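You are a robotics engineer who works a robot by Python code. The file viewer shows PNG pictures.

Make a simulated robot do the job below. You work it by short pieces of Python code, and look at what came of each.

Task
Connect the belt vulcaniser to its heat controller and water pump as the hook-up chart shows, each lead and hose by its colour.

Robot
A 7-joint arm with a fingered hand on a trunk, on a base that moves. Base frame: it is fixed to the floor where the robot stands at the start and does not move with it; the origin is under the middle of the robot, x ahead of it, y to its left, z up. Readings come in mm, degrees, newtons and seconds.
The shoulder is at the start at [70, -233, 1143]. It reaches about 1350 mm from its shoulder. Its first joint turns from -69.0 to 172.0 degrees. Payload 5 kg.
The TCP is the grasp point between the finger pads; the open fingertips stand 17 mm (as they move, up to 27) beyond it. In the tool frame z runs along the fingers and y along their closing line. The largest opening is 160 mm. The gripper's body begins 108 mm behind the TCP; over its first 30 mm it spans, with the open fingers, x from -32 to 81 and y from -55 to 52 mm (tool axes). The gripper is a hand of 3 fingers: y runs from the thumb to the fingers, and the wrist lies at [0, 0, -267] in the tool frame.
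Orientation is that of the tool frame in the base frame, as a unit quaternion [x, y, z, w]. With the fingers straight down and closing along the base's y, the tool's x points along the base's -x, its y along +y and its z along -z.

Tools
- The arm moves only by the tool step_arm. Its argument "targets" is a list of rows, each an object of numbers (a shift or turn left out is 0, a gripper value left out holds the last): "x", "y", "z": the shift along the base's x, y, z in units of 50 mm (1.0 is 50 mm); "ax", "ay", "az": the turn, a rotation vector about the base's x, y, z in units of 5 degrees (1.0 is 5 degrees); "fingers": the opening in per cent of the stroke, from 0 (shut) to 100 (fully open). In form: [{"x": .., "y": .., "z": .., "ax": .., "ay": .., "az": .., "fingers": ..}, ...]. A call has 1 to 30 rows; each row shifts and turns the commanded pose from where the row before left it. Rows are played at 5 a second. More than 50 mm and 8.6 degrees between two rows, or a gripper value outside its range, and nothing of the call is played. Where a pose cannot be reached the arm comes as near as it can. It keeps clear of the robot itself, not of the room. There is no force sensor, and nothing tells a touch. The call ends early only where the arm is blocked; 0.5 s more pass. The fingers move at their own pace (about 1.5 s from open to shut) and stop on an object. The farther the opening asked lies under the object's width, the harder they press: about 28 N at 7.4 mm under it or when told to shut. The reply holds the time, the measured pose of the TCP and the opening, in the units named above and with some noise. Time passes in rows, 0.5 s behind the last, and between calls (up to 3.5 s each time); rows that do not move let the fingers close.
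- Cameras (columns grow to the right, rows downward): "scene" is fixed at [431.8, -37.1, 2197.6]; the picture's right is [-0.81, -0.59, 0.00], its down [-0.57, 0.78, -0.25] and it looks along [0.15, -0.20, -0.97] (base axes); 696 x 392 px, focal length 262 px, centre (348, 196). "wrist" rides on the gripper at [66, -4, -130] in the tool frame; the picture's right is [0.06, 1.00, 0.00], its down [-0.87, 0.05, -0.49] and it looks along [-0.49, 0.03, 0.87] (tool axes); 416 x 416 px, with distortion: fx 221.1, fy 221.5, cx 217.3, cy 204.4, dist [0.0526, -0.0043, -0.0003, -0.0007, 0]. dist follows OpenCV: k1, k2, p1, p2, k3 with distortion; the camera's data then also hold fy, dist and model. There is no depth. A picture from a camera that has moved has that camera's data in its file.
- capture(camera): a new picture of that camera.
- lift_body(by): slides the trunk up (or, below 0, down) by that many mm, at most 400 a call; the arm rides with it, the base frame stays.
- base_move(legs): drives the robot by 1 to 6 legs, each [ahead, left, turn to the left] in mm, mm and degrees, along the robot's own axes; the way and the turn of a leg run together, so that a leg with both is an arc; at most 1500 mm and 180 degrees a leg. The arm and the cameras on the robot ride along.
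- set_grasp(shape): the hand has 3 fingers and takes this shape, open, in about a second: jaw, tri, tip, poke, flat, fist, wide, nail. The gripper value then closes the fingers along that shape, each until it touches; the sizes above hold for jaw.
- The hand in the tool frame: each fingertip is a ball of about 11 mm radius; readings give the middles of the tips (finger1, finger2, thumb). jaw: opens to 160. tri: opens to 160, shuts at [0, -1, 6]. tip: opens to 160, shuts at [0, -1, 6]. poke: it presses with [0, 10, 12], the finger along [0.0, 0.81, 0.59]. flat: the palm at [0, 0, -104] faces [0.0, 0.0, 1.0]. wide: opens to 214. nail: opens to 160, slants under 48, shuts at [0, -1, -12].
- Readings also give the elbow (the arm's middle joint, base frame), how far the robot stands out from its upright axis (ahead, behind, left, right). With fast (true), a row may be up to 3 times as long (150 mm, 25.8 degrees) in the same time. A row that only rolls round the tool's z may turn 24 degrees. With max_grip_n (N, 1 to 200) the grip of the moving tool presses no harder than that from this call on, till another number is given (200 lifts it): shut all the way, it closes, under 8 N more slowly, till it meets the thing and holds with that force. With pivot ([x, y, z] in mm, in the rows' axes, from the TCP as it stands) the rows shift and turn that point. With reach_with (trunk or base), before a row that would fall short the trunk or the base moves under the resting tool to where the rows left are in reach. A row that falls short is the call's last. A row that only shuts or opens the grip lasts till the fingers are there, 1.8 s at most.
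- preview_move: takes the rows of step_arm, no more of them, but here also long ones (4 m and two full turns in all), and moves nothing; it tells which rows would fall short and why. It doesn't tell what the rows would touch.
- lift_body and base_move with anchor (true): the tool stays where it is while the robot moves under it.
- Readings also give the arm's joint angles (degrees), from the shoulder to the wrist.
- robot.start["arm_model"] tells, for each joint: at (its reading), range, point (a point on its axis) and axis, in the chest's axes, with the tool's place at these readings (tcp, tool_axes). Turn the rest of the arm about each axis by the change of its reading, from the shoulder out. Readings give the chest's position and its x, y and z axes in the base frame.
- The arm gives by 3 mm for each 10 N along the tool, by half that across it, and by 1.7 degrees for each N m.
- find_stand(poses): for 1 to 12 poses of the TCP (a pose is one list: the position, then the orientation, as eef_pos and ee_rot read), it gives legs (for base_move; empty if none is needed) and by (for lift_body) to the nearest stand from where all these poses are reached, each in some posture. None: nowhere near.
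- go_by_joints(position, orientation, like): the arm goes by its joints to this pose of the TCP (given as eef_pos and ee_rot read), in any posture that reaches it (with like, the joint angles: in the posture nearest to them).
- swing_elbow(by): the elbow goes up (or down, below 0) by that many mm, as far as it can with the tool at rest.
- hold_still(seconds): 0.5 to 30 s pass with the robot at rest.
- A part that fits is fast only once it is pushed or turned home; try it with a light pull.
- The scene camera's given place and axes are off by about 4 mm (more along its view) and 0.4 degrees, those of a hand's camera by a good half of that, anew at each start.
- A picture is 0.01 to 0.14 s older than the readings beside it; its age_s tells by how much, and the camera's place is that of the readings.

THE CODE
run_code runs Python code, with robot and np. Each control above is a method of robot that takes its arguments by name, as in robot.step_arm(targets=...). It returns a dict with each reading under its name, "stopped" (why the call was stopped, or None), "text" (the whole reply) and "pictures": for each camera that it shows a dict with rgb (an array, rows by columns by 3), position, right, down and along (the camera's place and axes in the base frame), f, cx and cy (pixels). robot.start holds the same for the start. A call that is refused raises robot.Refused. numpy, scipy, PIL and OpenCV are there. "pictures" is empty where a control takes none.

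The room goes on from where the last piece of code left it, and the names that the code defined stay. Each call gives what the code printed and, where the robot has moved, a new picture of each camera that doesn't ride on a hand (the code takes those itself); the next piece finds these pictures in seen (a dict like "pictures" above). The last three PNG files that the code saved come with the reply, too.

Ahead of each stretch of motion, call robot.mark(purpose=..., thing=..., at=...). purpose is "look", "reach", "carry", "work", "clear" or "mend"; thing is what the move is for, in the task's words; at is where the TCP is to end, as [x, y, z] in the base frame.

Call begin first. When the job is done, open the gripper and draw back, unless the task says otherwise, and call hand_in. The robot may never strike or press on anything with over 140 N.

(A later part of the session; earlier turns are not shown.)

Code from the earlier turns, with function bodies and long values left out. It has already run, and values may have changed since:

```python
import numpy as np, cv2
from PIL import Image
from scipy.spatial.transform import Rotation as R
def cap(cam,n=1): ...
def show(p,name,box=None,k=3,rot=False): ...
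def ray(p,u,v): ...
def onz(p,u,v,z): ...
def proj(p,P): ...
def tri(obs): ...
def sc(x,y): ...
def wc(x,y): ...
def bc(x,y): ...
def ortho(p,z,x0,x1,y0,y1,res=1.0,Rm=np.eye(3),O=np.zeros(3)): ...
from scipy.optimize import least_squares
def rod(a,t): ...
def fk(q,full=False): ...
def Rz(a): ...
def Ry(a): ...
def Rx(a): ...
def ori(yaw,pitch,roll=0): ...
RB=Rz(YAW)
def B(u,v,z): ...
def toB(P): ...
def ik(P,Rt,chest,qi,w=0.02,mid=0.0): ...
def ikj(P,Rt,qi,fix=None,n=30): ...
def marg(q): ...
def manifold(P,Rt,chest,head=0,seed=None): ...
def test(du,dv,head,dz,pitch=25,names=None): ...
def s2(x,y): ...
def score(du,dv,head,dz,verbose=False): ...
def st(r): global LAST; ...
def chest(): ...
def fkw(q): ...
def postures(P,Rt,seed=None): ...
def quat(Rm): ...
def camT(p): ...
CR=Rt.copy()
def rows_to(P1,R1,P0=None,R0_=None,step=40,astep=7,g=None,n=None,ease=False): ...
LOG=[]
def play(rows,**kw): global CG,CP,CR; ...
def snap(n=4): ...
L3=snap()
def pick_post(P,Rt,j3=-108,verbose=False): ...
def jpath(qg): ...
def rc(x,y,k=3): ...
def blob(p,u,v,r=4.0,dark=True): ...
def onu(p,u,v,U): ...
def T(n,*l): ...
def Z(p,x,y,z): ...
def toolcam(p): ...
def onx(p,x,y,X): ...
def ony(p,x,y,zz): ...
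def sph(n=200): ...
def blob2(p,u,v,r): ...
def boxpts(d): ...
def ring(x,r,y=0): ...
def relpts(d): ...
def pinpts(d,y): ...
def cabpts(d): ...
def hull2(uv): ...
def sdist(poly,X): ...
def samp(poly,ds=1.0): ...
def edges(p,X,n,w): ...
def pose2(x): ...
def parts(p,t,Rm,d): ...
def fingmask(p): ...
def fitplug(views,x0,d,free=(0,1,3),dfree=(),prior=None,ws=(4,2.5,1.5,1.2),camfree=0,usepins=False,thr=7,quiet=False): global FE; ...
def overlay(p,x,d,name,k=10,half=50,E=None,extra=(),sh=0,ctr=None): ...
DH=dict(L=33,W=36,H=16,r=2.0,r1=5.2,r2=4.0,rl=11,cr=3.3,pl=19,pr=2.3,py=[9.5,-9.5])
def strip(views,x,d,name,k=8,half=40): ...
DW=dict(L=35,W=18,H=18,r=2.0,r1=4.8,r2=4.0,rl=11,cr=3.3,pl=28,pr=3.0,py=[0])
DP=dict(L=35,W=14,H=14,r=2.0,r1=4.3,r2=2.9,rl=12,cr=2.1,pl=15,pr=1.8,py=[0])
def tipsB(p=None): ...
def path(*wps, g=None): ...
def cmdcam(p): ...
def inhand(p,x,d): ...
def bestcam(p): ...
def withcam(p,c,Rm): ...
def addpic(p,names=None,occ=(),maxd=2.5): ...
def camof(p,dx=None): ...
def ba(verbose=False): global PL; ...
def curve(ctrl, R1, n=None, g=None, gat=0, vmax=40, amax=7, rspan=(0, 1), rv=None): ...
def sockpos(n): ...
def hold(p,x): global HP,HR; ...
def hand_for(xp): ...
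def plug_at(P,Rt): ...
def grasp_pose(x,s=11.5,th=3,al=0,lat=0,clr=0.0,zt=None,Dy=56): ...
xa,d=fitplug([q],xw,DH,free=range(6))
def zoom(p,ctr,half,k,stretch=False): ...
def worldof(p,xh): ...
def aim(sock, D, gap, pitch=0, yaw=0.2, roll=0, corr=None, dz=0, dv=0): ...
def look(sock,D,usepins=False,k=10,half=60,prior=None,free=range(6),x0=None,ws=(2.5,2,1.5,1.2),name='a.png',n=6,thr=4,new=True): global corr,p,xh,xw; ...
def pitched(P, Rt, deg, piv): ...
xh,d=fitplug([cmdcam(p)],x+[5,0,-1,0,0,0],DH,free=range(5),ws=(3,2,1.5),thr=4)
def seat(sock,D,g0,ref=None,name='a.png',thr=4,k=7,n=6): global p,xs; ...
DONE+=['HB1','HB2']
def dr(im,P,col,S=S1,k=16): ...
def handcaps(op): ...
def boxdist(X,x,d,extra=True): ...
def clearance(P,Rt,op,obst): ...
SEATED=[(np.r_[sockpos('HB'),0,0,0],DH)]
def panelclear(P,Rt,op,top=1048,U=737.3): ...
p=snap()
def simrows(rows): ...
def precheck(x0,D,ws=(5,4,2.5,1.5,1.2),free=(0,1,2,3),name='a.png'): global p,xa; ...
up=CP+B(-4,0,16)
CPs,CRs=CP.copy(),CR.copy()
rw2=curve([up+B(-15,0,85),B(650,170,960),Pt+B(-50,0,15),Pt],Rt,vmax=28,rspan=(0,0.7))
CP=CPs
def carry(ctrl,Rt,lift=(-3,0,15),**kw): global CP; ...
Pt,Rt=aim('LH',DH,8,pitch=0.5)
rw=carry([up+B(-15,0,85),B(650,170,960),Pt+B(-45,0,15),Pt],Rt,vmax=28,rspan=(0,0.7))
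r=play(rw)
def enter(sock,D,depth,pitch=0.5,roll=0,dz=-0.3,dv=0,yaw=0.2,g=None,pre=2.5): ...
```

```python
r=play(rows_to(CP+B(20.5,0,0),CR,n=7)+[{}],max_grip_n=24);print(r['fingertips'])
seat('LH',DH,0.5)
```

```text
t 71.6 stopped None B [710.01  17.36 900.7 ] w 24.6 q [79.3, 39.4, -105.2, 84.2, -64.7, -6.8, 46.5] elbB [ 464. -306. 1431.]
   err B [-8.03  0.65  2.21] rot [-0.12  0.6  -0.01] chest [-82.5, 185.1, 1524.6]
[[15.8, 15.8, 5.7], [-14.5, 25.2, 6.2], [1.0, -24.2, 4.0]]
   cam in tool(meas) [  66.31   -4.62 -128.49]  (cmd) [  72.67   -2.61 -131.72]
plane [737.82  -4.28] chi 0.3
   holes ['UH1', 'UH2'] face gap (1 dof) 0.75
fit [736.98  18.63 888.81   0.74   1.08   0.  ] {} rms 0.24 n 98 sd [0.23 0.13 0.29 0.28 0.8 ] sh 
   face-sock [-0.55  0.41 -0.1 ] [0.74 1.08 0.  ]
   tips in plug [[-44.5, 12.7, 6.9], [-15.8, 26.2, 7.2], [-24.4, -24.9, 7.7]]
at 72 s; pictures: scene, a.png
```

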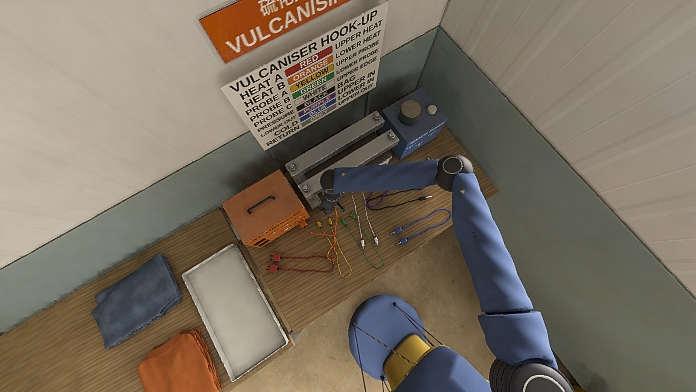

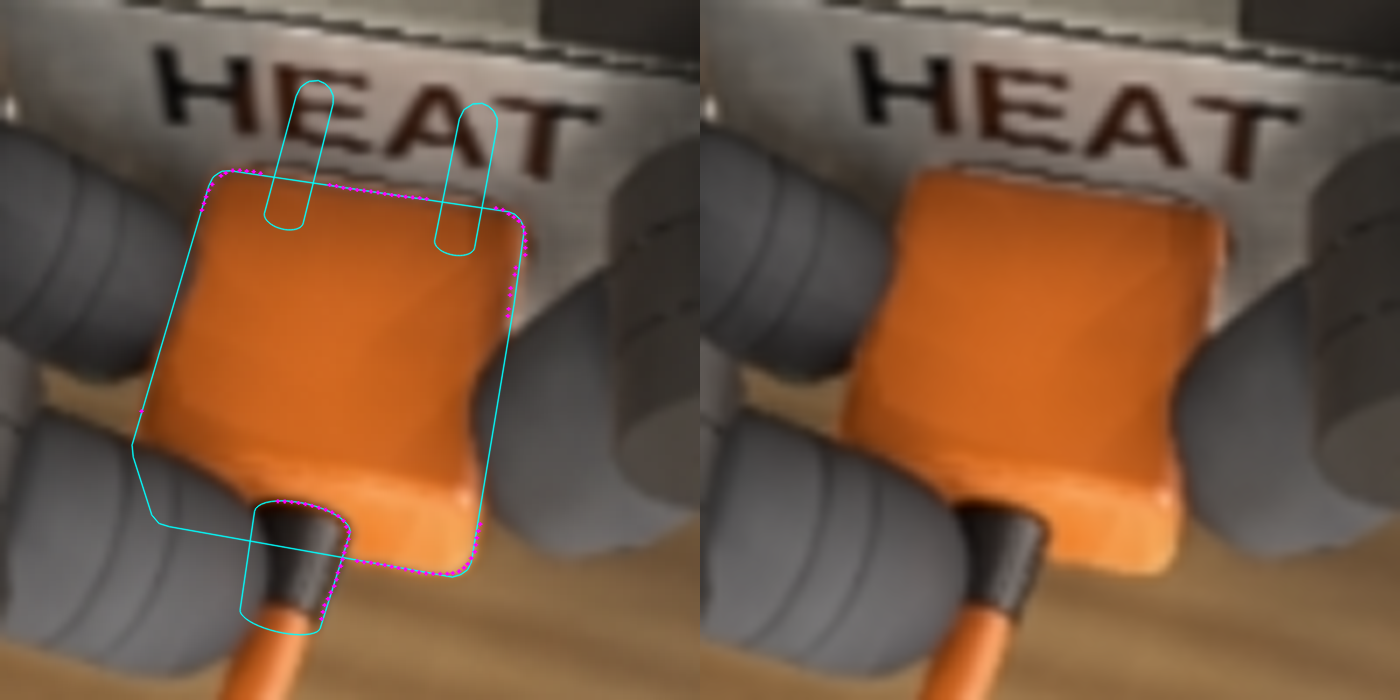

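```python
def pull(sock,D,thing,extra=2.2):
    e=toB(np.array(LAST['eef_pos'])-CP)[0];d_=e-extra
    robot.mark(purpose='work',thing=thing,at=(CP+B(d_,0,0)).tolist())
    r=play(rows_to(CP+B(d_,0,0),CR,n=3));seat(sock,D,0.5)
pull('LH',DH,'orange lead, light pull on the plug in LOWER HEAT')
def bench(name='b.png',n=6,box=(250,800,-700,550),res=0.8,z=830):
    global SC
    SC=cap('scene',n);q=dict(SC);q['rgb']=(255*(SC['f32']/255)**0.75).clip(0,255).astype(np.uint8)
    u0,u1,v0,v1=box;o=ortho(q,z,u0,u1,v0,v1,res,RB).copy()
    for u in range(int(np.ceil(u0/100))*100,u1+1,100):
        y=int((u1-u)/res);cv2.line(o,(0,y),(12,y),(255,255,0),1);cv2.putText(o,str(u),(14,y+4),0,0.45,(255,255,0),1)
        for v in range(int(np.ceil(v0/100))*100,v1+1,100): cv2.drawMarker(o,(int((v1-v)/res),y),(0,255,255),cv2.MARKER_CROSS,5)
    for v in range(int(np.ceil(v0/100))*100,v1+1,100): cv2.putText(o,str(v),(int((v1-v)/res)-12,12),0,0.45,(255,255,0),1)
    Image.fromarray(o).save(name)
bench();show(p,'w1.png',rot=True,k=2.5)
```

```text
t 72.4 stopped None B [707.71  16.38 898.7 ] w 24.6 q [79.3, 39.9, -105.0, 85.3, -64.6, -7.7, 47.2] elbB [ 463. -310. 1432.]
   err B [-0.1  -0.33  0.21] rot [-0.11  0.13 -0.14] chest [-79.5, 183.6, 1524.0]
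   cam in tool(meas) [  65.4    -4.69 -131.03]  (cmd) [  65.23   -4.62 -131.43]
plane [737.68  -3.86] chi 0.3
   holes ['UH1', 'UH2'] face gap (1 dof) 1.27
fit [736.68  18.59 888.96   1.03   0.96   0.  ] {} rms 0.26 n 103 sd [0.25 0.12 0.3  0.27 0.78] sh 
   face-sock [-1.06  0.04 -0.16] [1.03 0.96 0.  ]
   tips in plug [[-46.4, 12.1, 4.5], [-17.6, 25.4, 5.1], [-26.6, -25.7, 5.5]]
at 72 s; pictures: scene, a.png, b.png, w1.png
```

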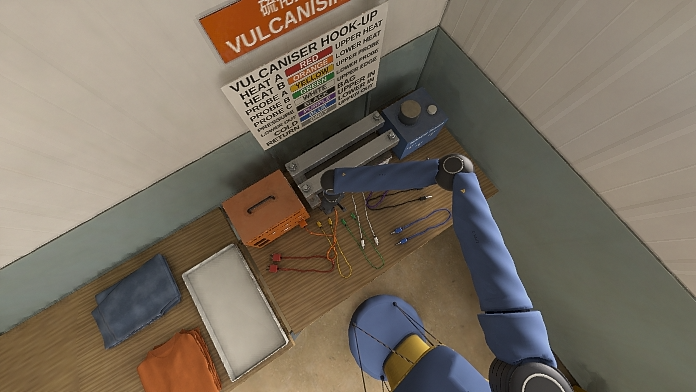

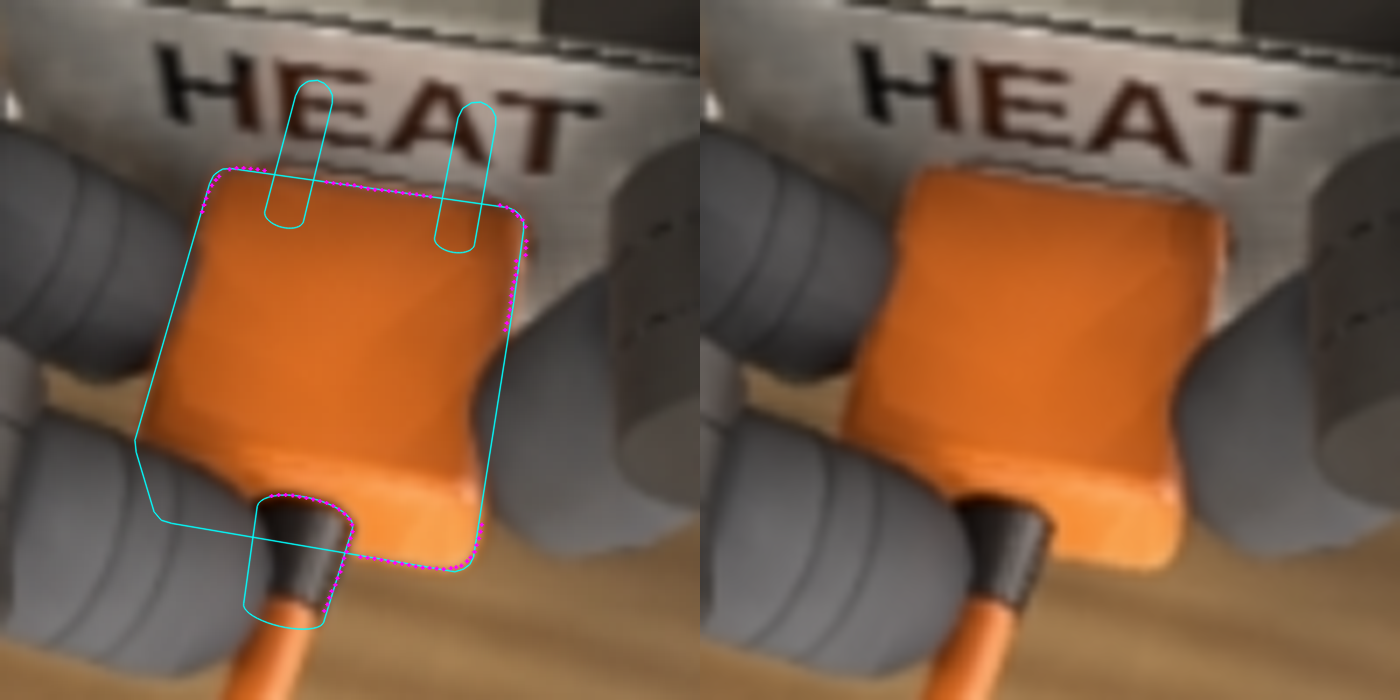

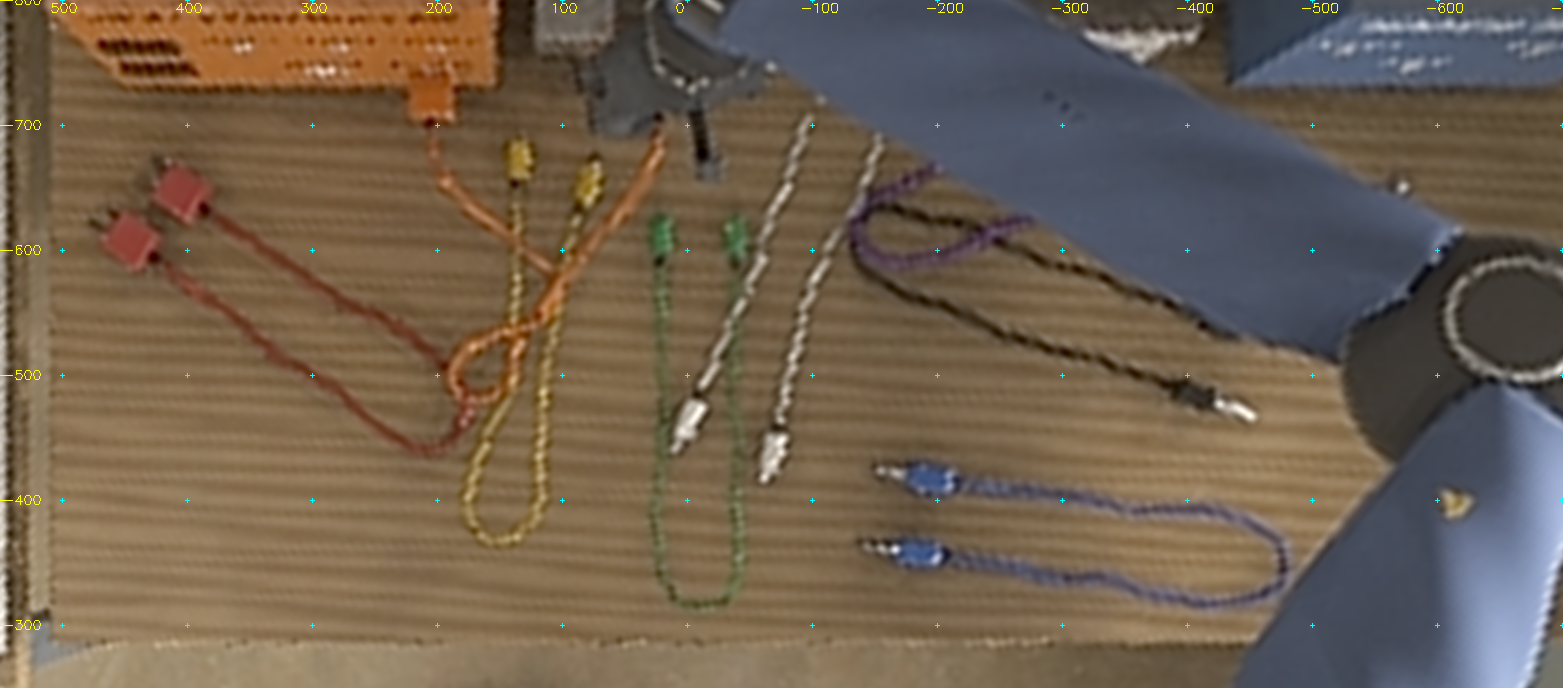

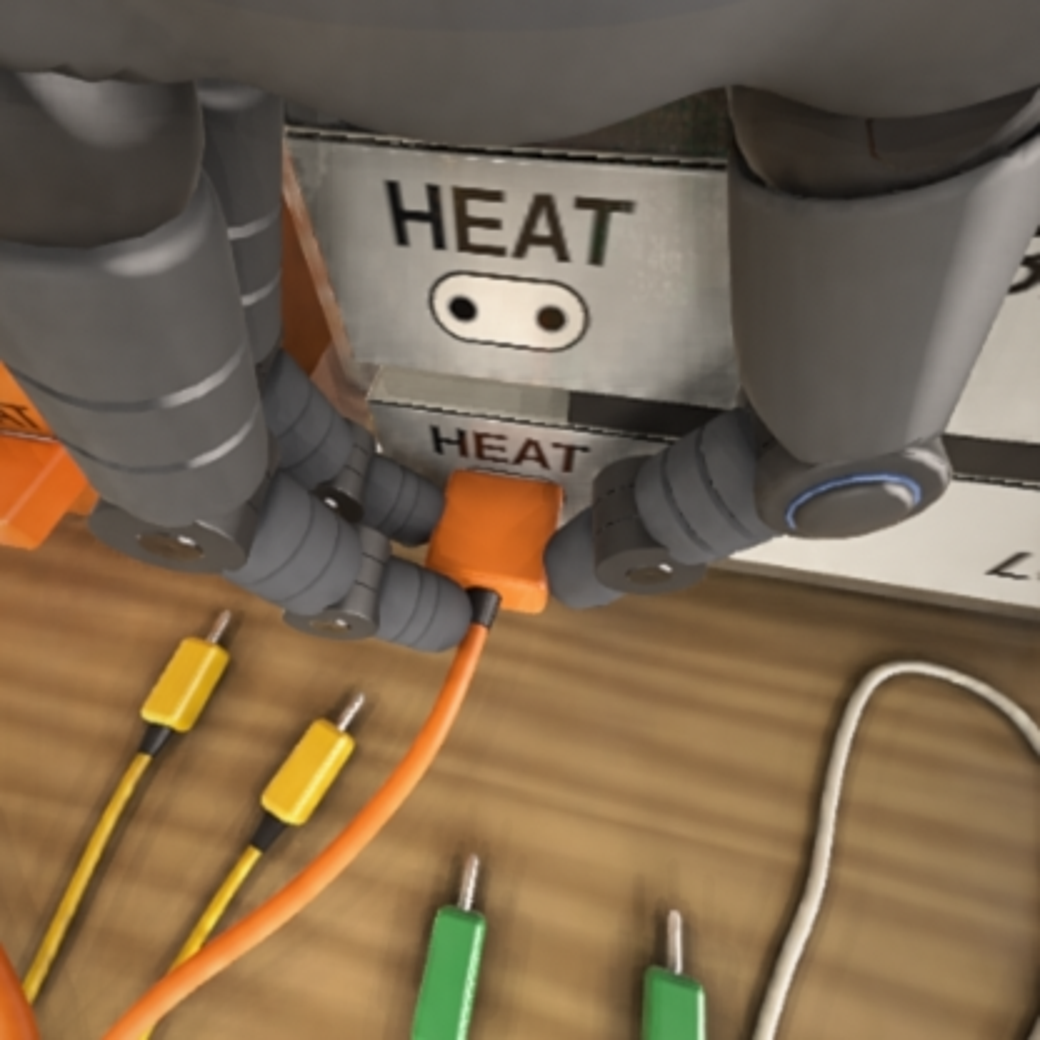

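```python
DONE+=['LH1','LH2'];SEATED.append((np.r_[sockpos('LH'),0,0,0],DH))
def guess(w,tip,rel,D,z):
    a=toB(onz(w,*rc(*tip),z));b=toB(onz(w,*rc(*rel),z));v=(a-b)[:2];l=np.linalg.norm(v);v/=l
    f=((a[:2]-v*D['pl'])+(b[:2]+v*(D['L']+D['rl'])))/2;print('   len',round(l,1))
    return np.array([f[0],f[1],z,np.degrees(np.arctan2(v[1],v[0])),0,0])
w3=camof(L3)
xg1,d=fitplug([w3],guess(w3,(479,972),(433,1155),DP,828),DP,usepins=True,ws=(3,2,1.5,1.2))
xg2,d=fitplug([w3],guess(w3,(670,987),(684,1175),DP,828),DP,usepins=True,ws=(3,2,1.5,1.2))
w=camof(p)
print('tips now',toB(onz(w,*rc(473,856,2.5),828)),toB(onz(w,*rc(675,912,2.5),828)))
for x in (xg1,xg2):
    t,Rm=pose2(x);print(toB(t+Rm@[14,0,0]))
x,d=fitplug([w3],xg1,DP,free=(0,1,3),dfree=('L','W','H','pl'),usepins=True,ws=(2,1.5,1.2))
x,d=fitplug([w3],xg2,DP,free=(0,1,3),dfree=('L','W','H','pl'),usepins=True,ws=(2,1.5,1.2))
xy2,d=fitplug([w],guess(w,(360*1.2,697*1.2),(257*1.2,848*1.2),DP,828),DP,free=(0,1,3),dfree=('L','W','H','pl'),usepins=True,ws=(3,2,1.5,1.2))
overlay(w,xy2,d,'a.png',10,45,FE[0][0])
```

```text
len 52.4
fit [628.07  10.52 828.    -0.44   0.     0.  ] {} rms 0.17 n 149 sd [0.13 0.08 0.25] sh 
   len 51.8
fit [627.51 -49.06 828.    -0.42   0.     0.  ] {} rms 0.16 n 144 sd [0.14 0.08 0.26] sh 
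tips now [643.24  10.72 828.  ] [642.64 -49.44 828.  ]
[642.07  10.41 828.  ]
[641.51 -49.16 828.  ]
fit [628.96  10.62 828.    -0.12   0.     0.  ] {'L': np.float64(29.22), 'W': np.float64(13.92), 'H': np.float64(12.82), 'pl': np.float64(13.53)} rms 0.11 n 159 sd [0.29 0.09 0.26 0.36 0.13 0.53 0.93] sh 
fit [628.26 -49.15 828.    -0.72   0.     0.  ] {'L': np.float64(29.04), 'W': np.float64(13.98), 'H': np.float64(12.76), 'pl': np.float64(13.61)} rms 0.13 n 152 sd [0.41 0.1  0.27 0.48 0.13 0.85 1.  ] sh 
   len 51.8
fit [669.69  64.78 828.   -17.5    0.     0.  ] {'L': np.float64(29.19), 'W': np.float64(13.55), 'H': np.float64(14.06), 'pl': np.float64(13.35)} rms 0.14 n 141 sd [0.14 0.1  0.27 0.2  0.92 2.5  0.54] sh
at 72 s; pictures: a.png
```

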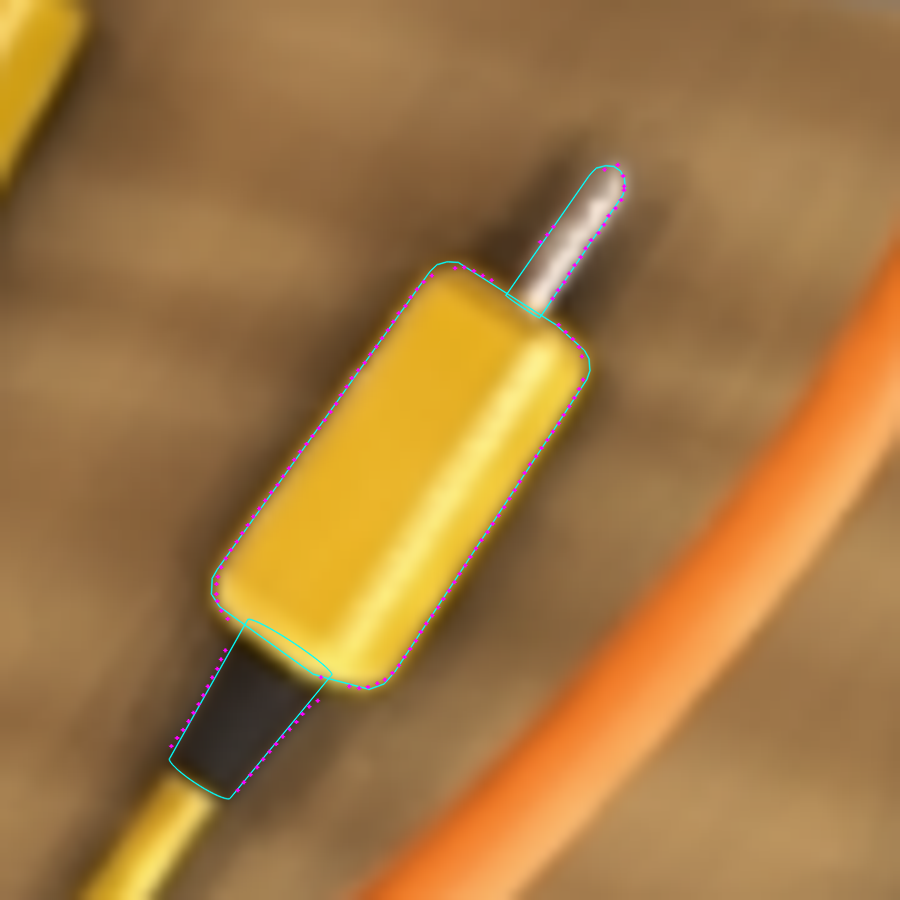

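```python
DP.update(L=29.2,W=13.8,H=13.5,pl=13.6,r1=4.3,r2=2.9,rl=9.5)
xg1=np.array([629.0,10.7,828,-0.3,0,0])
Pg,Rg=grasp_pose(xg1,s=14,al=10,th=1,clr=-1.5,Dy=33)
def release(g=27,up=22,back=4,thing=''):
    robot.mark(purpose='clear',thing=thing,at=(CP+B(-back,0,up)).tolist())
    e=toB(np.array(LAST['eef_pos'])-CP)[0]
    d0=B(max(0,e),0,0)
    rows=[dict(x=d0[0]/50,y=d0[1]/50,fingers=g),{}]
    return play(rows+rows_to(CP+B(-back,0,up),CR,n=2))
release(thing='orange lead, plug in LOWER HEAT')
robot.mark(purpose='reach',thing='green lead, plug for LOWER PROBE',at=Pg.tolist())
r=play(curve([Pg+B(0,-8,95),Pg+[0,0,45],Pg+[0,0,22]],Rg,g=15,gat=1,vmax=28)+[{}]);print(r['fingertips'])
precheck(xg1,DP);show(p,'w1.png',rot=True,k=2.5)
```

```text
t 74.2 stopped None B [704.65  17.68 920.5 ] w 44.1 q [81.1, 40.7, -105.4, 87.8, -65.5, -7.5, 48.6] elbB [ 461. -320. 1445.]
   err B [0.84 0.97 0.01] rot [ 0.   -0.31 -0.03] chest [-81.2, 182.4, 1523.6]
t 76.1 stopped None B [602.44  11.05 859.9 ] w 23.7 q [75.9, 42.9, -107.0, 96.9, -64.1, -14.6, 53.7] elbB [ 440. -337. 1408.]
   err B [-0.33  1.52  1.29] rot [ 0.09 -0.17 -0.38] chest [-80.9, 183.5, 1525.0]
[[15.3, 22.3, 6.0], [-14.5, 22.0, 5.9], [1.2, -23.4, 5.2]]
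   cam in tool(meas) [  66.01   -4.69 -127.76]  (cmd) [  66.48   -2.81 -128.85]
fit [629.65   9.34 828.52   0.2    0.     0.  ] {} rms 0.22 n 112 sd [0.46 0.13 0.91 0.34] sh 
   tips in plug frame [[-45.5, 19.8, 23.8], [-16.1, 24.4, 24.4], [-24.1, -23.0, 24.9]]
at 76 s; pictures: scene, a.png, w1.png
```

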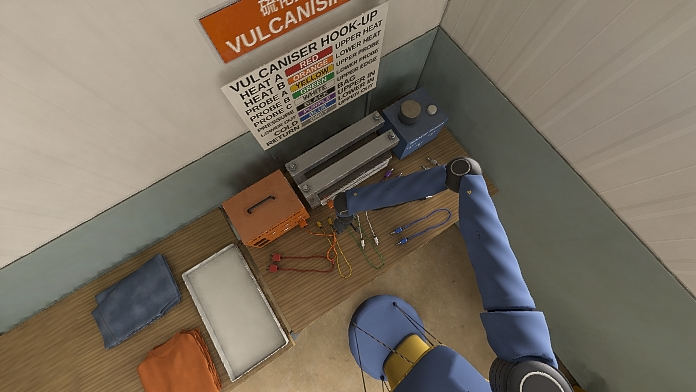

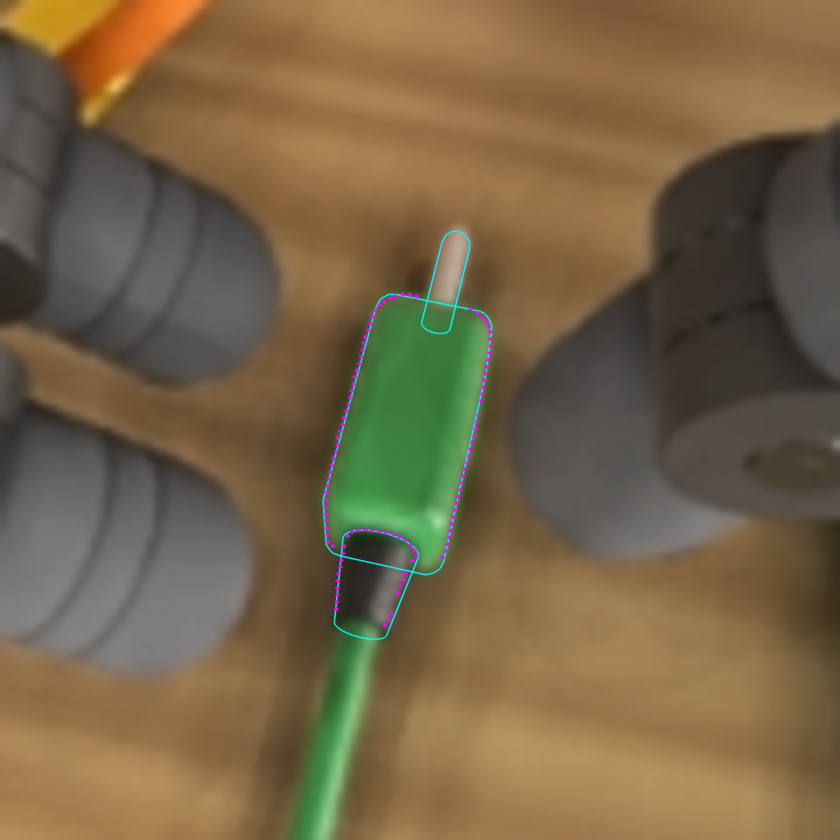

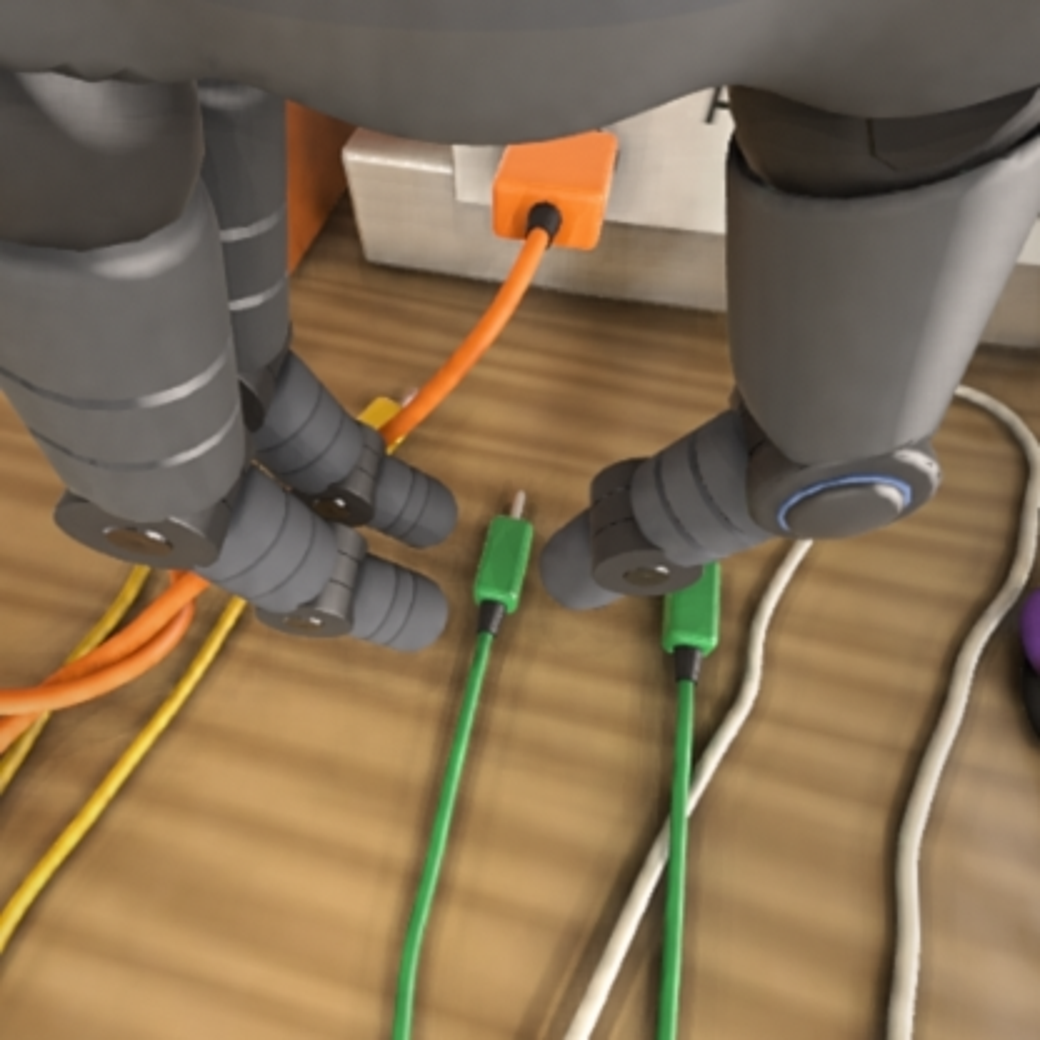

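```python
Pg,Rg=grasp_pose(xa,s=13.3,al=10,th=1,clr=-1.8,Dy=33,zt=821.0)
print(toB(Pg-CP))
r=play(path((Pg+[0,0,10],Rg,2),(Pg,Rg,3))+[dict(fingers=0),{},{},{},{},{},{}],max_grip_n=8);print(r['fingertips'])
precheck(xa,DP,ws=(3,2.5,1.5,1.2),free=range(6));hold(p,xa)
```

```text
[  1.36  -1.59 -22.3 ]
t 78.9 stopped None B [603.63   9.04 839.1 ] w 7.6 q [75.2, 42.4, -108.3, 95.2, -62.0, -14.5, 52.0] elbB [ 444. -335. 1400.]
   err B [-0.51  1.11  2.79] rot [ 0.16 -0.02 -0.19] chest [-81.8, 183.0, 1523.1]
[[15.6, 10.1, 5.9], [-15.3, 14.2, 6.0], [-1.1, -17.2, 4.1]]
   cam in tool(meas) [  67.78   -4.45 -129.25]  (cmd) [  68.17   -3.39 -131.97]
fit [632.74   9.12 825.3    3.28   4.58  -5.83] {} rms 0.15 n 62 sd [0.99 0.18 1.23 0.47 1.97 1.53] sh 
   tips in plug frame [[-44.7, 7.7, 9.2], [-14.6, 15.7, 8.0], [-24.8, -17.3, 7.3]]
at 79 s; pictures: scene, a.png
```

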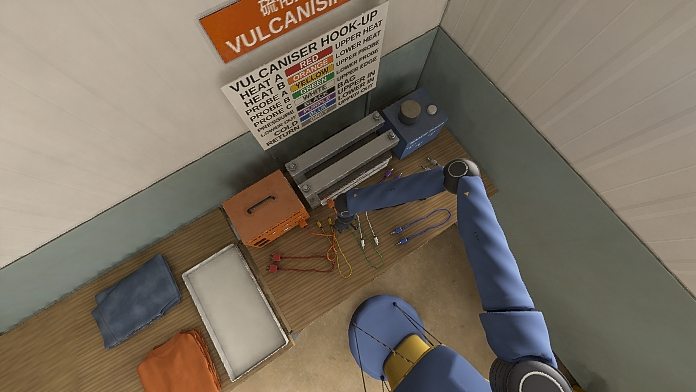

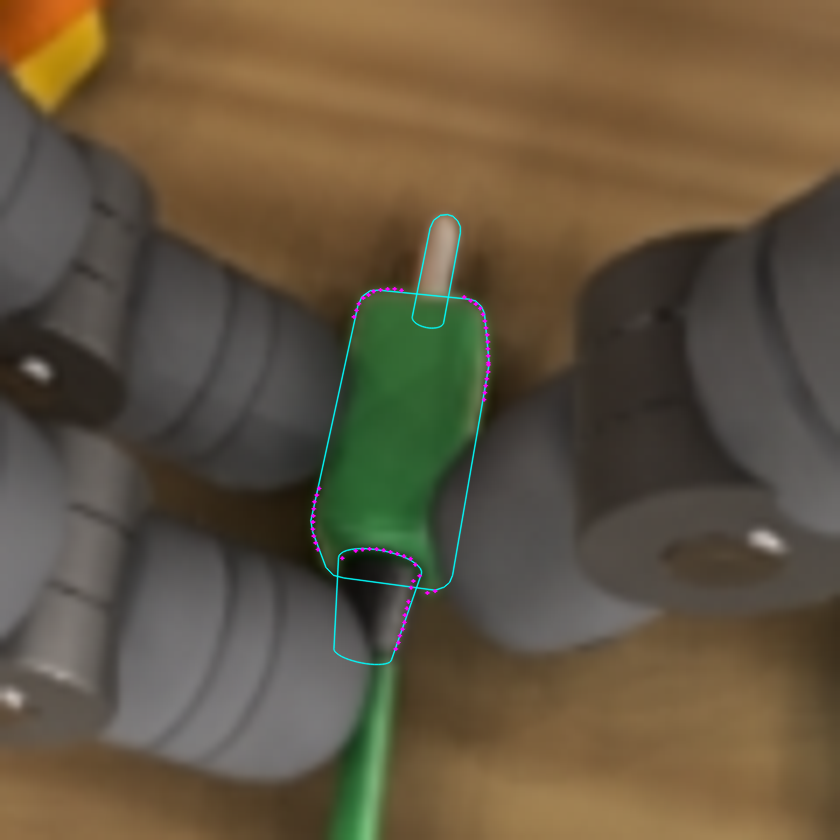

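```python
q=cmdcam(p);x_,d=fitplug([q],xa*[1,1,1,1,0,0],DP,free=(0,1,2,3),usepins=True,ws=(2,1.5,1.2));inhand(p,x_,DP);hold(p,x_)
robot.mark(purpose='carry',thing='green lead, plug to LOWER PROBE',at=B(710,-52,900).tolist())
r=play([dict(z=4/50),dict(z=5/50),dict(z=7/50),dict(z=8/50)]);print(r['fingertips'])
p=snap(6);q=cmdcam(p);xh,d=fitplug([q],plug_at(CP,CR),DP,free=range(6),usepins=True,ws=(3,2,1.5,1.2));inhand(p,xh,DP);print(xh-plug_at(CP,CR))
a=overlay(q,xh,DP,None,9,40,FE[0][0]);Image.fromarray(np.hstack([a,zoom(p,proj(q,pose2(xh)[0]+pose2(xh)[1]@[-11.6,0,0])[0],40,9)])).save('a.png')
```

```text
fit [629.89   8.83 828.49   3.92   0.    -0.  ] {} rms 0.24 n 76 sd [0.54 0.14 0.91 0.31] sh 
   tips in plug frame [[-42.3, 9.2, 1.6], [-12.0, 16.6, 2.0], [-22.7, -16.1, 3.8]]
t 80.7 stopped None B [602.04   7.05 861.  ] w 5.9 q [76.4, 43.2, -107.5, 97.1, -63.8, -14.3, 53.1] elbB [ 442. -342. 1412.]
   err B [-2.1  -0.89  0.69] rot [ 0.2  -0.14 -0.31] chest [-81.5, 182.6, 1523.1]
[[15.0, 10.4, 6.5], [-15.4, 14.0, 7.9], [0.0, -15.6, 4.6]]
   cam in tool(meas) [  64.9    -4.36 -129.83]  (cmd) [  67.51   -4.88 -130.36]
fit [635.33   9.55 845.14   3.34   7.65  -7.8 ] {} rms 0.14 n 74 sd [1.11 0.2  1.43 0.45 1.95 1.91] sh 
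   tips in plug frame [[-45.7, 6.7, 15.6], [-16.3, 14.5, 11.8], [-27.6, -17.1, 12.2]]
[ 5.44  0.71 -7.35 -0.59  7.65 -7.8 ]
at 81 s; pictures: scene, a.png
```

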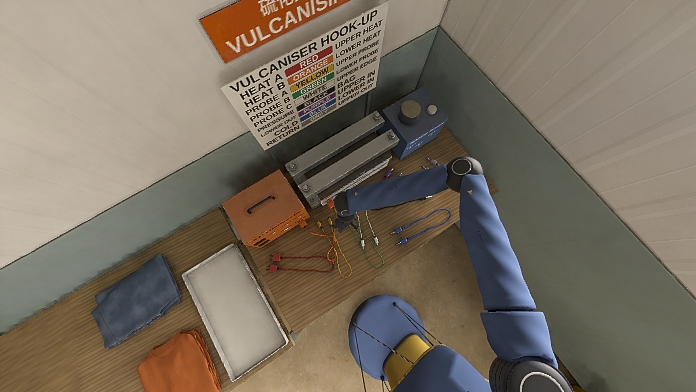

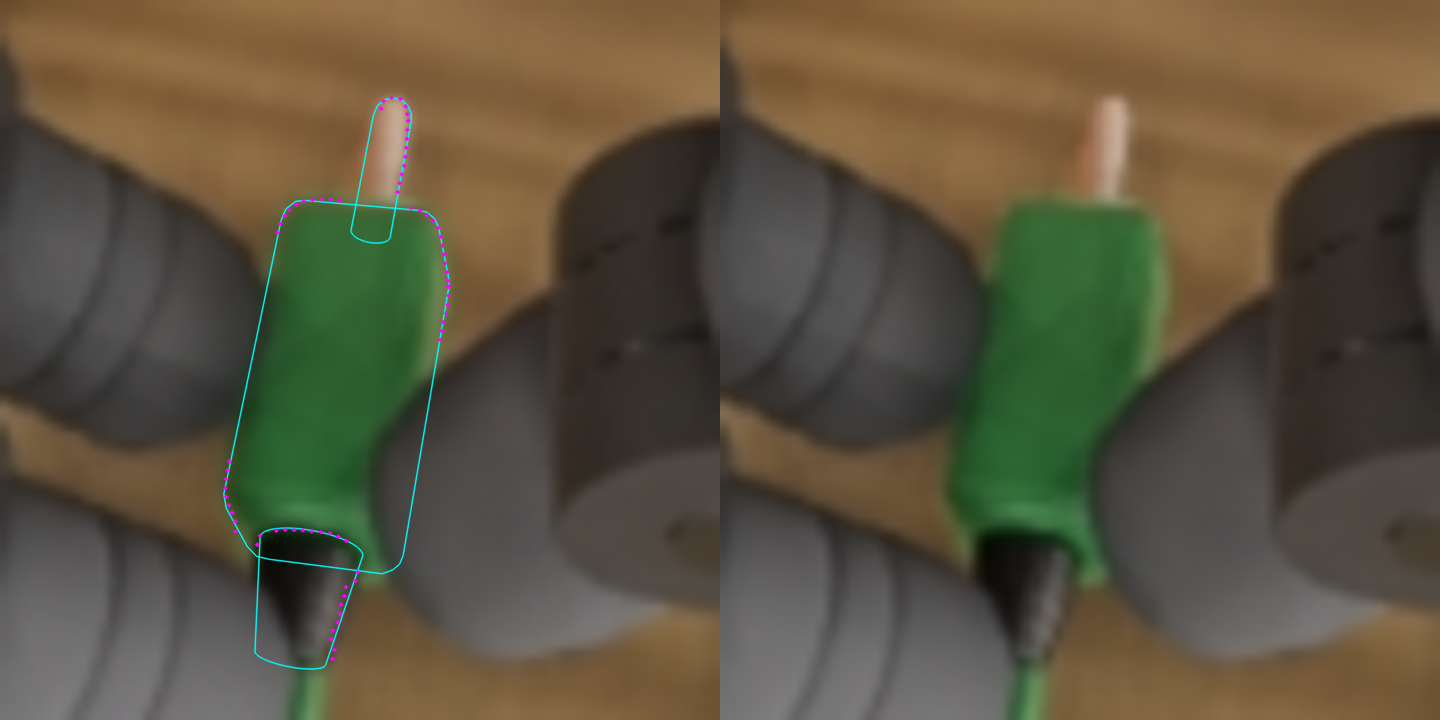

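```python
ZT=821.7
ppre=LOG[-2];ppost=p
c=(217,212)
A=zoom(ppre,c,36,10);Bz=zoom(ppost,c,36,10)
for im in (A,Bz):
    pass
A=A.copy();Bz=Bz.copy()
for im in (A,Bz):
    for y in range(0,720,60): cv2.line(im,(0,y),(720,y),(255,255,255),1)
Image.fromarray(np.hstack([A,Bz])).save('a.png')
q=cmdcam(ppre)
xpre,dd=fitplug([q],[632,9,826.3,3.5,0,-3],DP,free=(0,1,3,5),usepins=True,ws=(2.5,1.5,1.2));inhand(ppre,xpre,DP)
a=overlay(q,xpre,DP,None,10,36,FE[0][0])
hold(ppre,xpre);x0=plug_at(CP,CR);q=cmdcam(ppost)
xh,d=fitplug([q],x0,DP,free=range(6),usepins=True,ws=(2.5,1.5,1.2),prior={0:(x0[0],0.15)});inhand(ppost,xh,DP);print(xh-x0)
b=overlay(q,xh,DP,None,10,36,FE[0][0]);Image.fromarray(np.hstack([a,b])).save('b.png')
```

```text
fit [631.3    9.   826.3    4.     0.    -5.48] {} rms 0.22 n 76 sd [0.16 0.09 0.31 1.42] sh 
   tips in plug frame [[-43.7, 8.8, 4.7], [-13.4, 16.1, 5.8], [-24.1, -16.7, 4.4]]
fit [631.33   8.94 849.69   4.26   1.03  -5.19] {} rms 0.18 n 66 sd [0.15 0.11 0.41 0.42 0.95 1.71] sh 
   tips in plug frame [[-43.0, 9.3, 5.5], [-13.1, 16.2, 4.7], [-25.4, -15.0, 5.2]]
[ 0.03 -0.06 -0.61  0.26  1.03  0.29]
at 81 s; pictures: a.png, b.png
```

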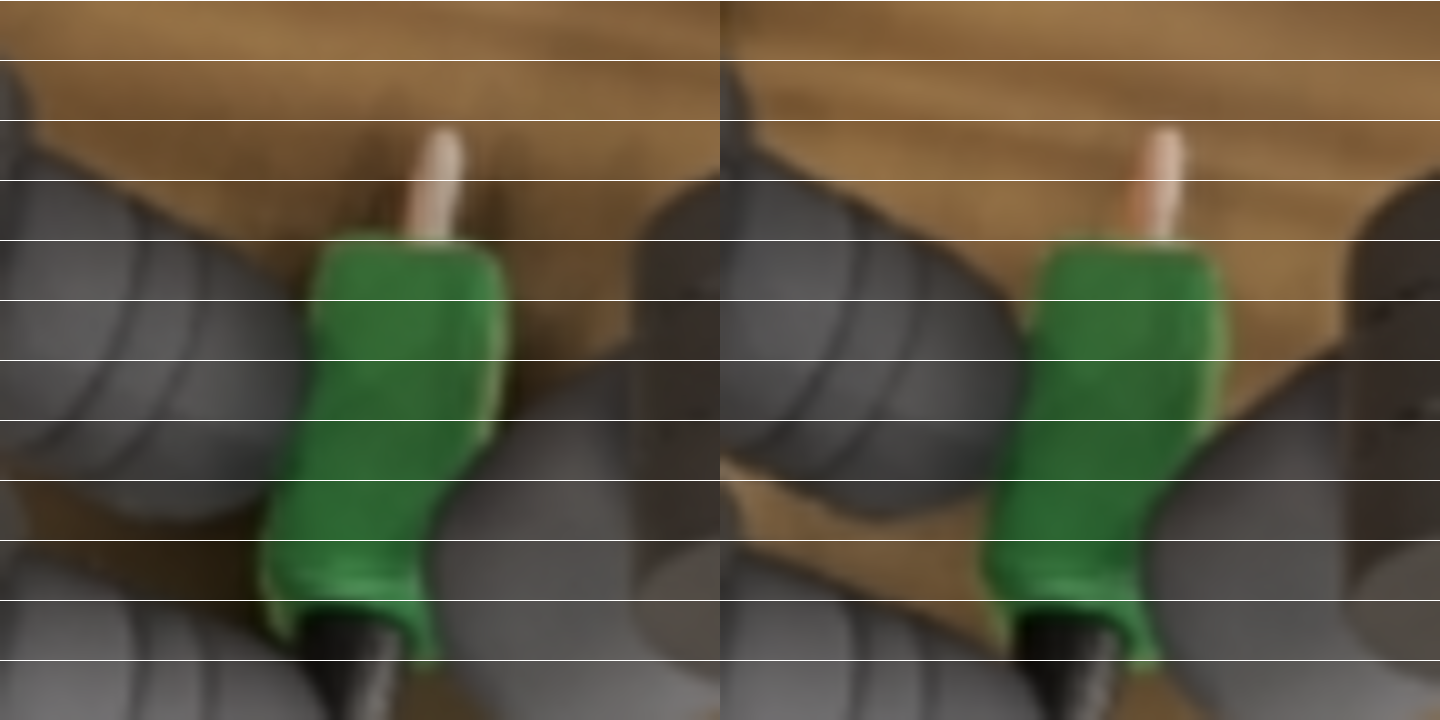

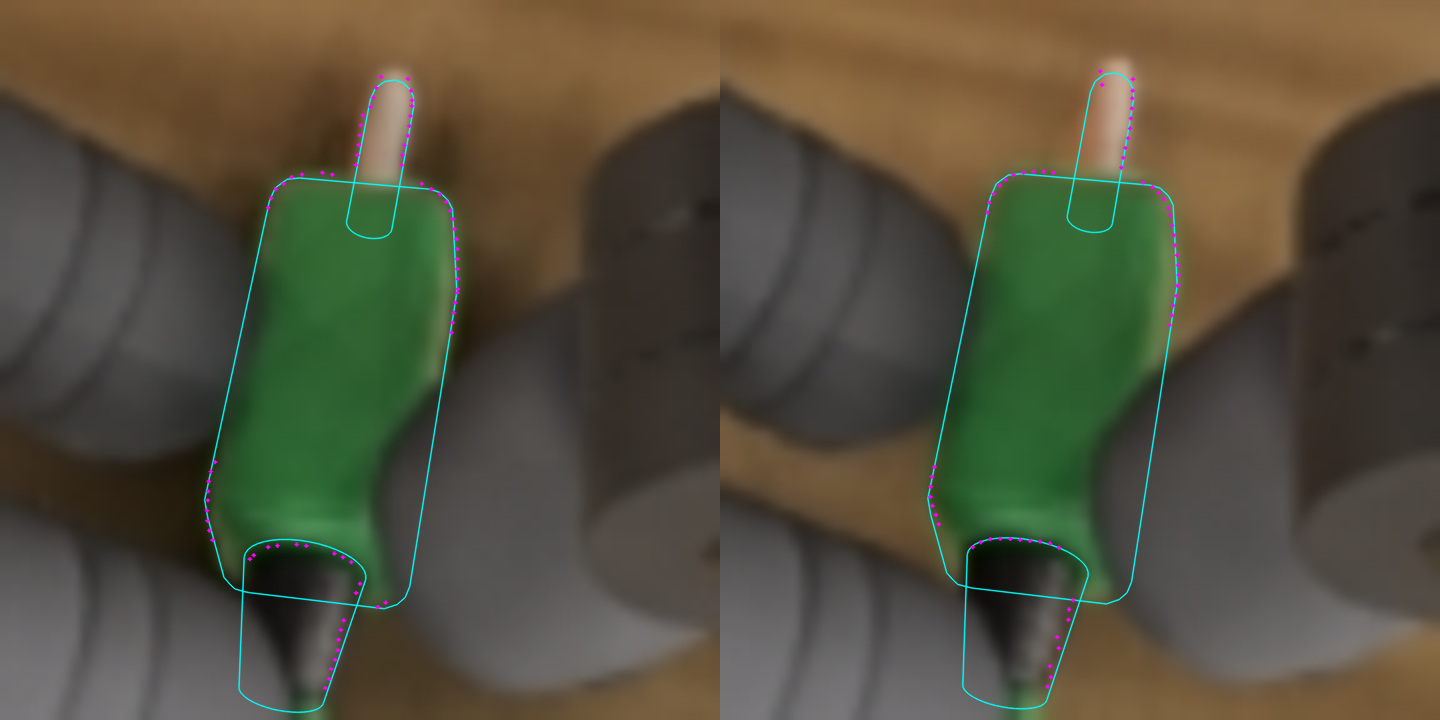

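```python
import inspect
_fit_src='''
def fitplug(views,x0,d,free=(0,1,3),dfree=(),prior=None,ws=(4,2.5,1.5,1.2),camfree=0,usepins=False,thr=7,quiet=False,extra=None):
    x=np.array(x0,float);d=dict(d);free=list(free);sh=np.zeros((len(views),3))
    def unpack(z):
        xx=x.copy();xx[free]=z[:len(free)];dd=dict(d)
        for j,k in enumerate(dfree): dd[k]=z[len(free)+j]
        s_=z[len(free)+len(dfree):].reshape(-1,3) if camfree else np.zeros((len(views),3))
        return xx,dd,s_
    for w in ws:
        E=[]
        for p,s_ in zip(views,sh):
            t,Rm=pose2(x);pa=parts(p,t-s_,Rm,d);fm=fingmask(p)+p.get('occ',[]);e=[]
            for nm,poly,occ in [('body',pa['body'],[pa['rel'],pa['cab']]+pa['pins']),('rel',pa['rel'],[pa['cab']])]+([(j,q,[pa['body']]) for j,q in enumerate(pa['pins'])] if usepins else []):
                X,n=samp(poly,0.8 if nm in('body','rel') else 0.6);m=(X.min(1)>3)&(X.max(1)<min(p['rgb'].shape[1],1000)-4)&(X[:,1]<p['rgb'].shape[0]-4)
                for o in occ: m&=sdist(o,X)>1.3
                for o in fm: m&=sdist(o,X)>1.5
                if m.sum()==0: continue
                Y,g=edges(p,X[m],n[m],w if nm in('body','rel') else min(w,2));k=g>thr
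                e.append((nm,Y[k],np.minimum(g[k]/20,1)*(0.9 if nm=='body' else 0.6)))
            E.append(e)
        def res(z):
            xx,dd,ss=unpack(z);t,Rm=pose2(xx);o=[]
            for p,e,s_ in zip(views,E,ss):
                for nm,Y,g in e:
                    if len(Y)==0: continue
                    q=boxpts(dd) if nm=='body' else relpts(dd) if nm=='rel' else pinpts(dd,dd['py'][nm])
                    o.append(sdist(hull2(proj(p,q@Rm.T+t-s_)),Y)*g/0.5)
            if prior: o.append(np.repeat([(xx[k]-m_)/s/2 for k,(m_,s) in prior.items()],4))
            if extra: o.append(np.repeat(extra(xx),4)/2)
            if camfree: o.append(ss.ravel()/camfree)
            return np.concatenate(o)
        z0=np.r_[x[free],[d[k] for k in dfree],sh.ravel() if camfree else []]
        def jac(z):
            f0=res(z);return np.stack([(res(z+np.eye(len(z))[i]*0.05)-f0)/0.05 for i in range(len(z))],1)
        so=least_squares(res,z0,jac=jac,loss='soft_l1',f_scale=1.0,max_nfev=15)
        x,d,sh=unpack(so.x)
    sd=np.sqrt(np.diag(np.linalg.pinv(so.jac.T@so.jac)))
    if not quiet: print('fit',x,{k:round(float(d[k]),2) for k in dfree},'rms',round(float(np.sqrt(np.mean(so.fun**2))*0.5),2),'n',len(so.fun),'sd',sd[:len(free)+len(dfree)])
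    global FE;FE=(E,sh)
    return x,d
'''
exec(_fit_src)
def lowest(x,D):
    t,Rm=pose2(x);c=np.array([[a,b,-D['H0']/2] for a in (0,-D['L']) for b in (-D['W']/2,D['W']/2)]);return (c@Rm.T+t)[:,2].min()
DP['H0']=13.8;DW['H0']=17.8;DH['H0']=17.8
def noslip(x0,D,s=0.2):
    t0,R0_=pose2(x0);pv=np.array([-18.,0,5]);c0=t0+R0_@pv
    def f(x):
        t,Rm=pose2(x);return np.array([(t+Rm@pv-c0)@R0_[:,0]/s])
    return f
q=cmdcam(ppre)
xpre,dd=fitplug([q],[631,9,827,3.5,2,-4],DP,free=range(6),usepins=True,ws=(2.5,1.5,1.2),extra=lambda x:np.array([(lowest(x,DP)-(ZT-2.3))/0.1]));inhand(ppre,xpre,DP)
a=overlay(q,xpre,DP,None,10,36,FE[0][0])
hold(ppre,xpre);x0=plug_at(CP,CR);q=cmdcam(ppost)
xh,d=fitplug([q],x0,DP,free=range(6),usepins=True,ws=(2.5,1.5,1.2),extra=noslip(x0,DP,0.1));inhand(ppost,xh,DP);print(xh-x0)
b=overlay(q,xh,DP,None,10,36,FE[0][0]);Image.fromarray(np.hstack([a,b])).save('b.png')
hold(ppost,xh)
for pt in (0,2,4,6):
    Pt,Rt=aim('LPROBE',DP,-13.6,pitch=pt,roll=-5);print(pt,'theta',np.degrees(np.arcsin(toB(Rt[:,2])[0])).round(1),panelclear(Pt,Rt,10,top=1021,U=737.8),clearance(Pt,Rt,10,SEATED),clearance(Pt,Rt,26,SEATED))
```

```text
fit [630.79   8.91 827.74   4.09   1.75  -4.84] {} rms 0.14 n 131 sd [0.15 0.08 0.33 0.28 0.66 1.16]
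   tips in plug frame [[-43.0, 9.0, 4.5], [-12.8, 16.3, 4.6], [-23.5, -16.4, 3.9]]
fit [630.75   8.81 850.61   4.24   0.67  -4.05] {} rms 0.16 n 99 sd [0.15 0.1  0.31 0.36 1.01 1.57]
   tips in plug frame [[-42.5, 9.6, 4.1], [-12.6, 16.4, 3.3], [-24.8, -14.8, 4.4]]
[-0.04 -0.09 -1.13  0.15 -1.08  0.79]
0 theta 0.3 (2.1, -8.6) [175.5, 12.3] [171.9, 7.1]
2 theta 2.3 (2.4, -4.5) [175.1, 11.6] [171.5, 6.2]
4 theta 4.3 (2.5, -0.4) [174.6, 11.0] [171.0, 5.4]
6 theta 6.3 (2.5, 3.8) [174.2, 10.3] [170.5, 4.5]
at 81 s; pictures: b.png
```

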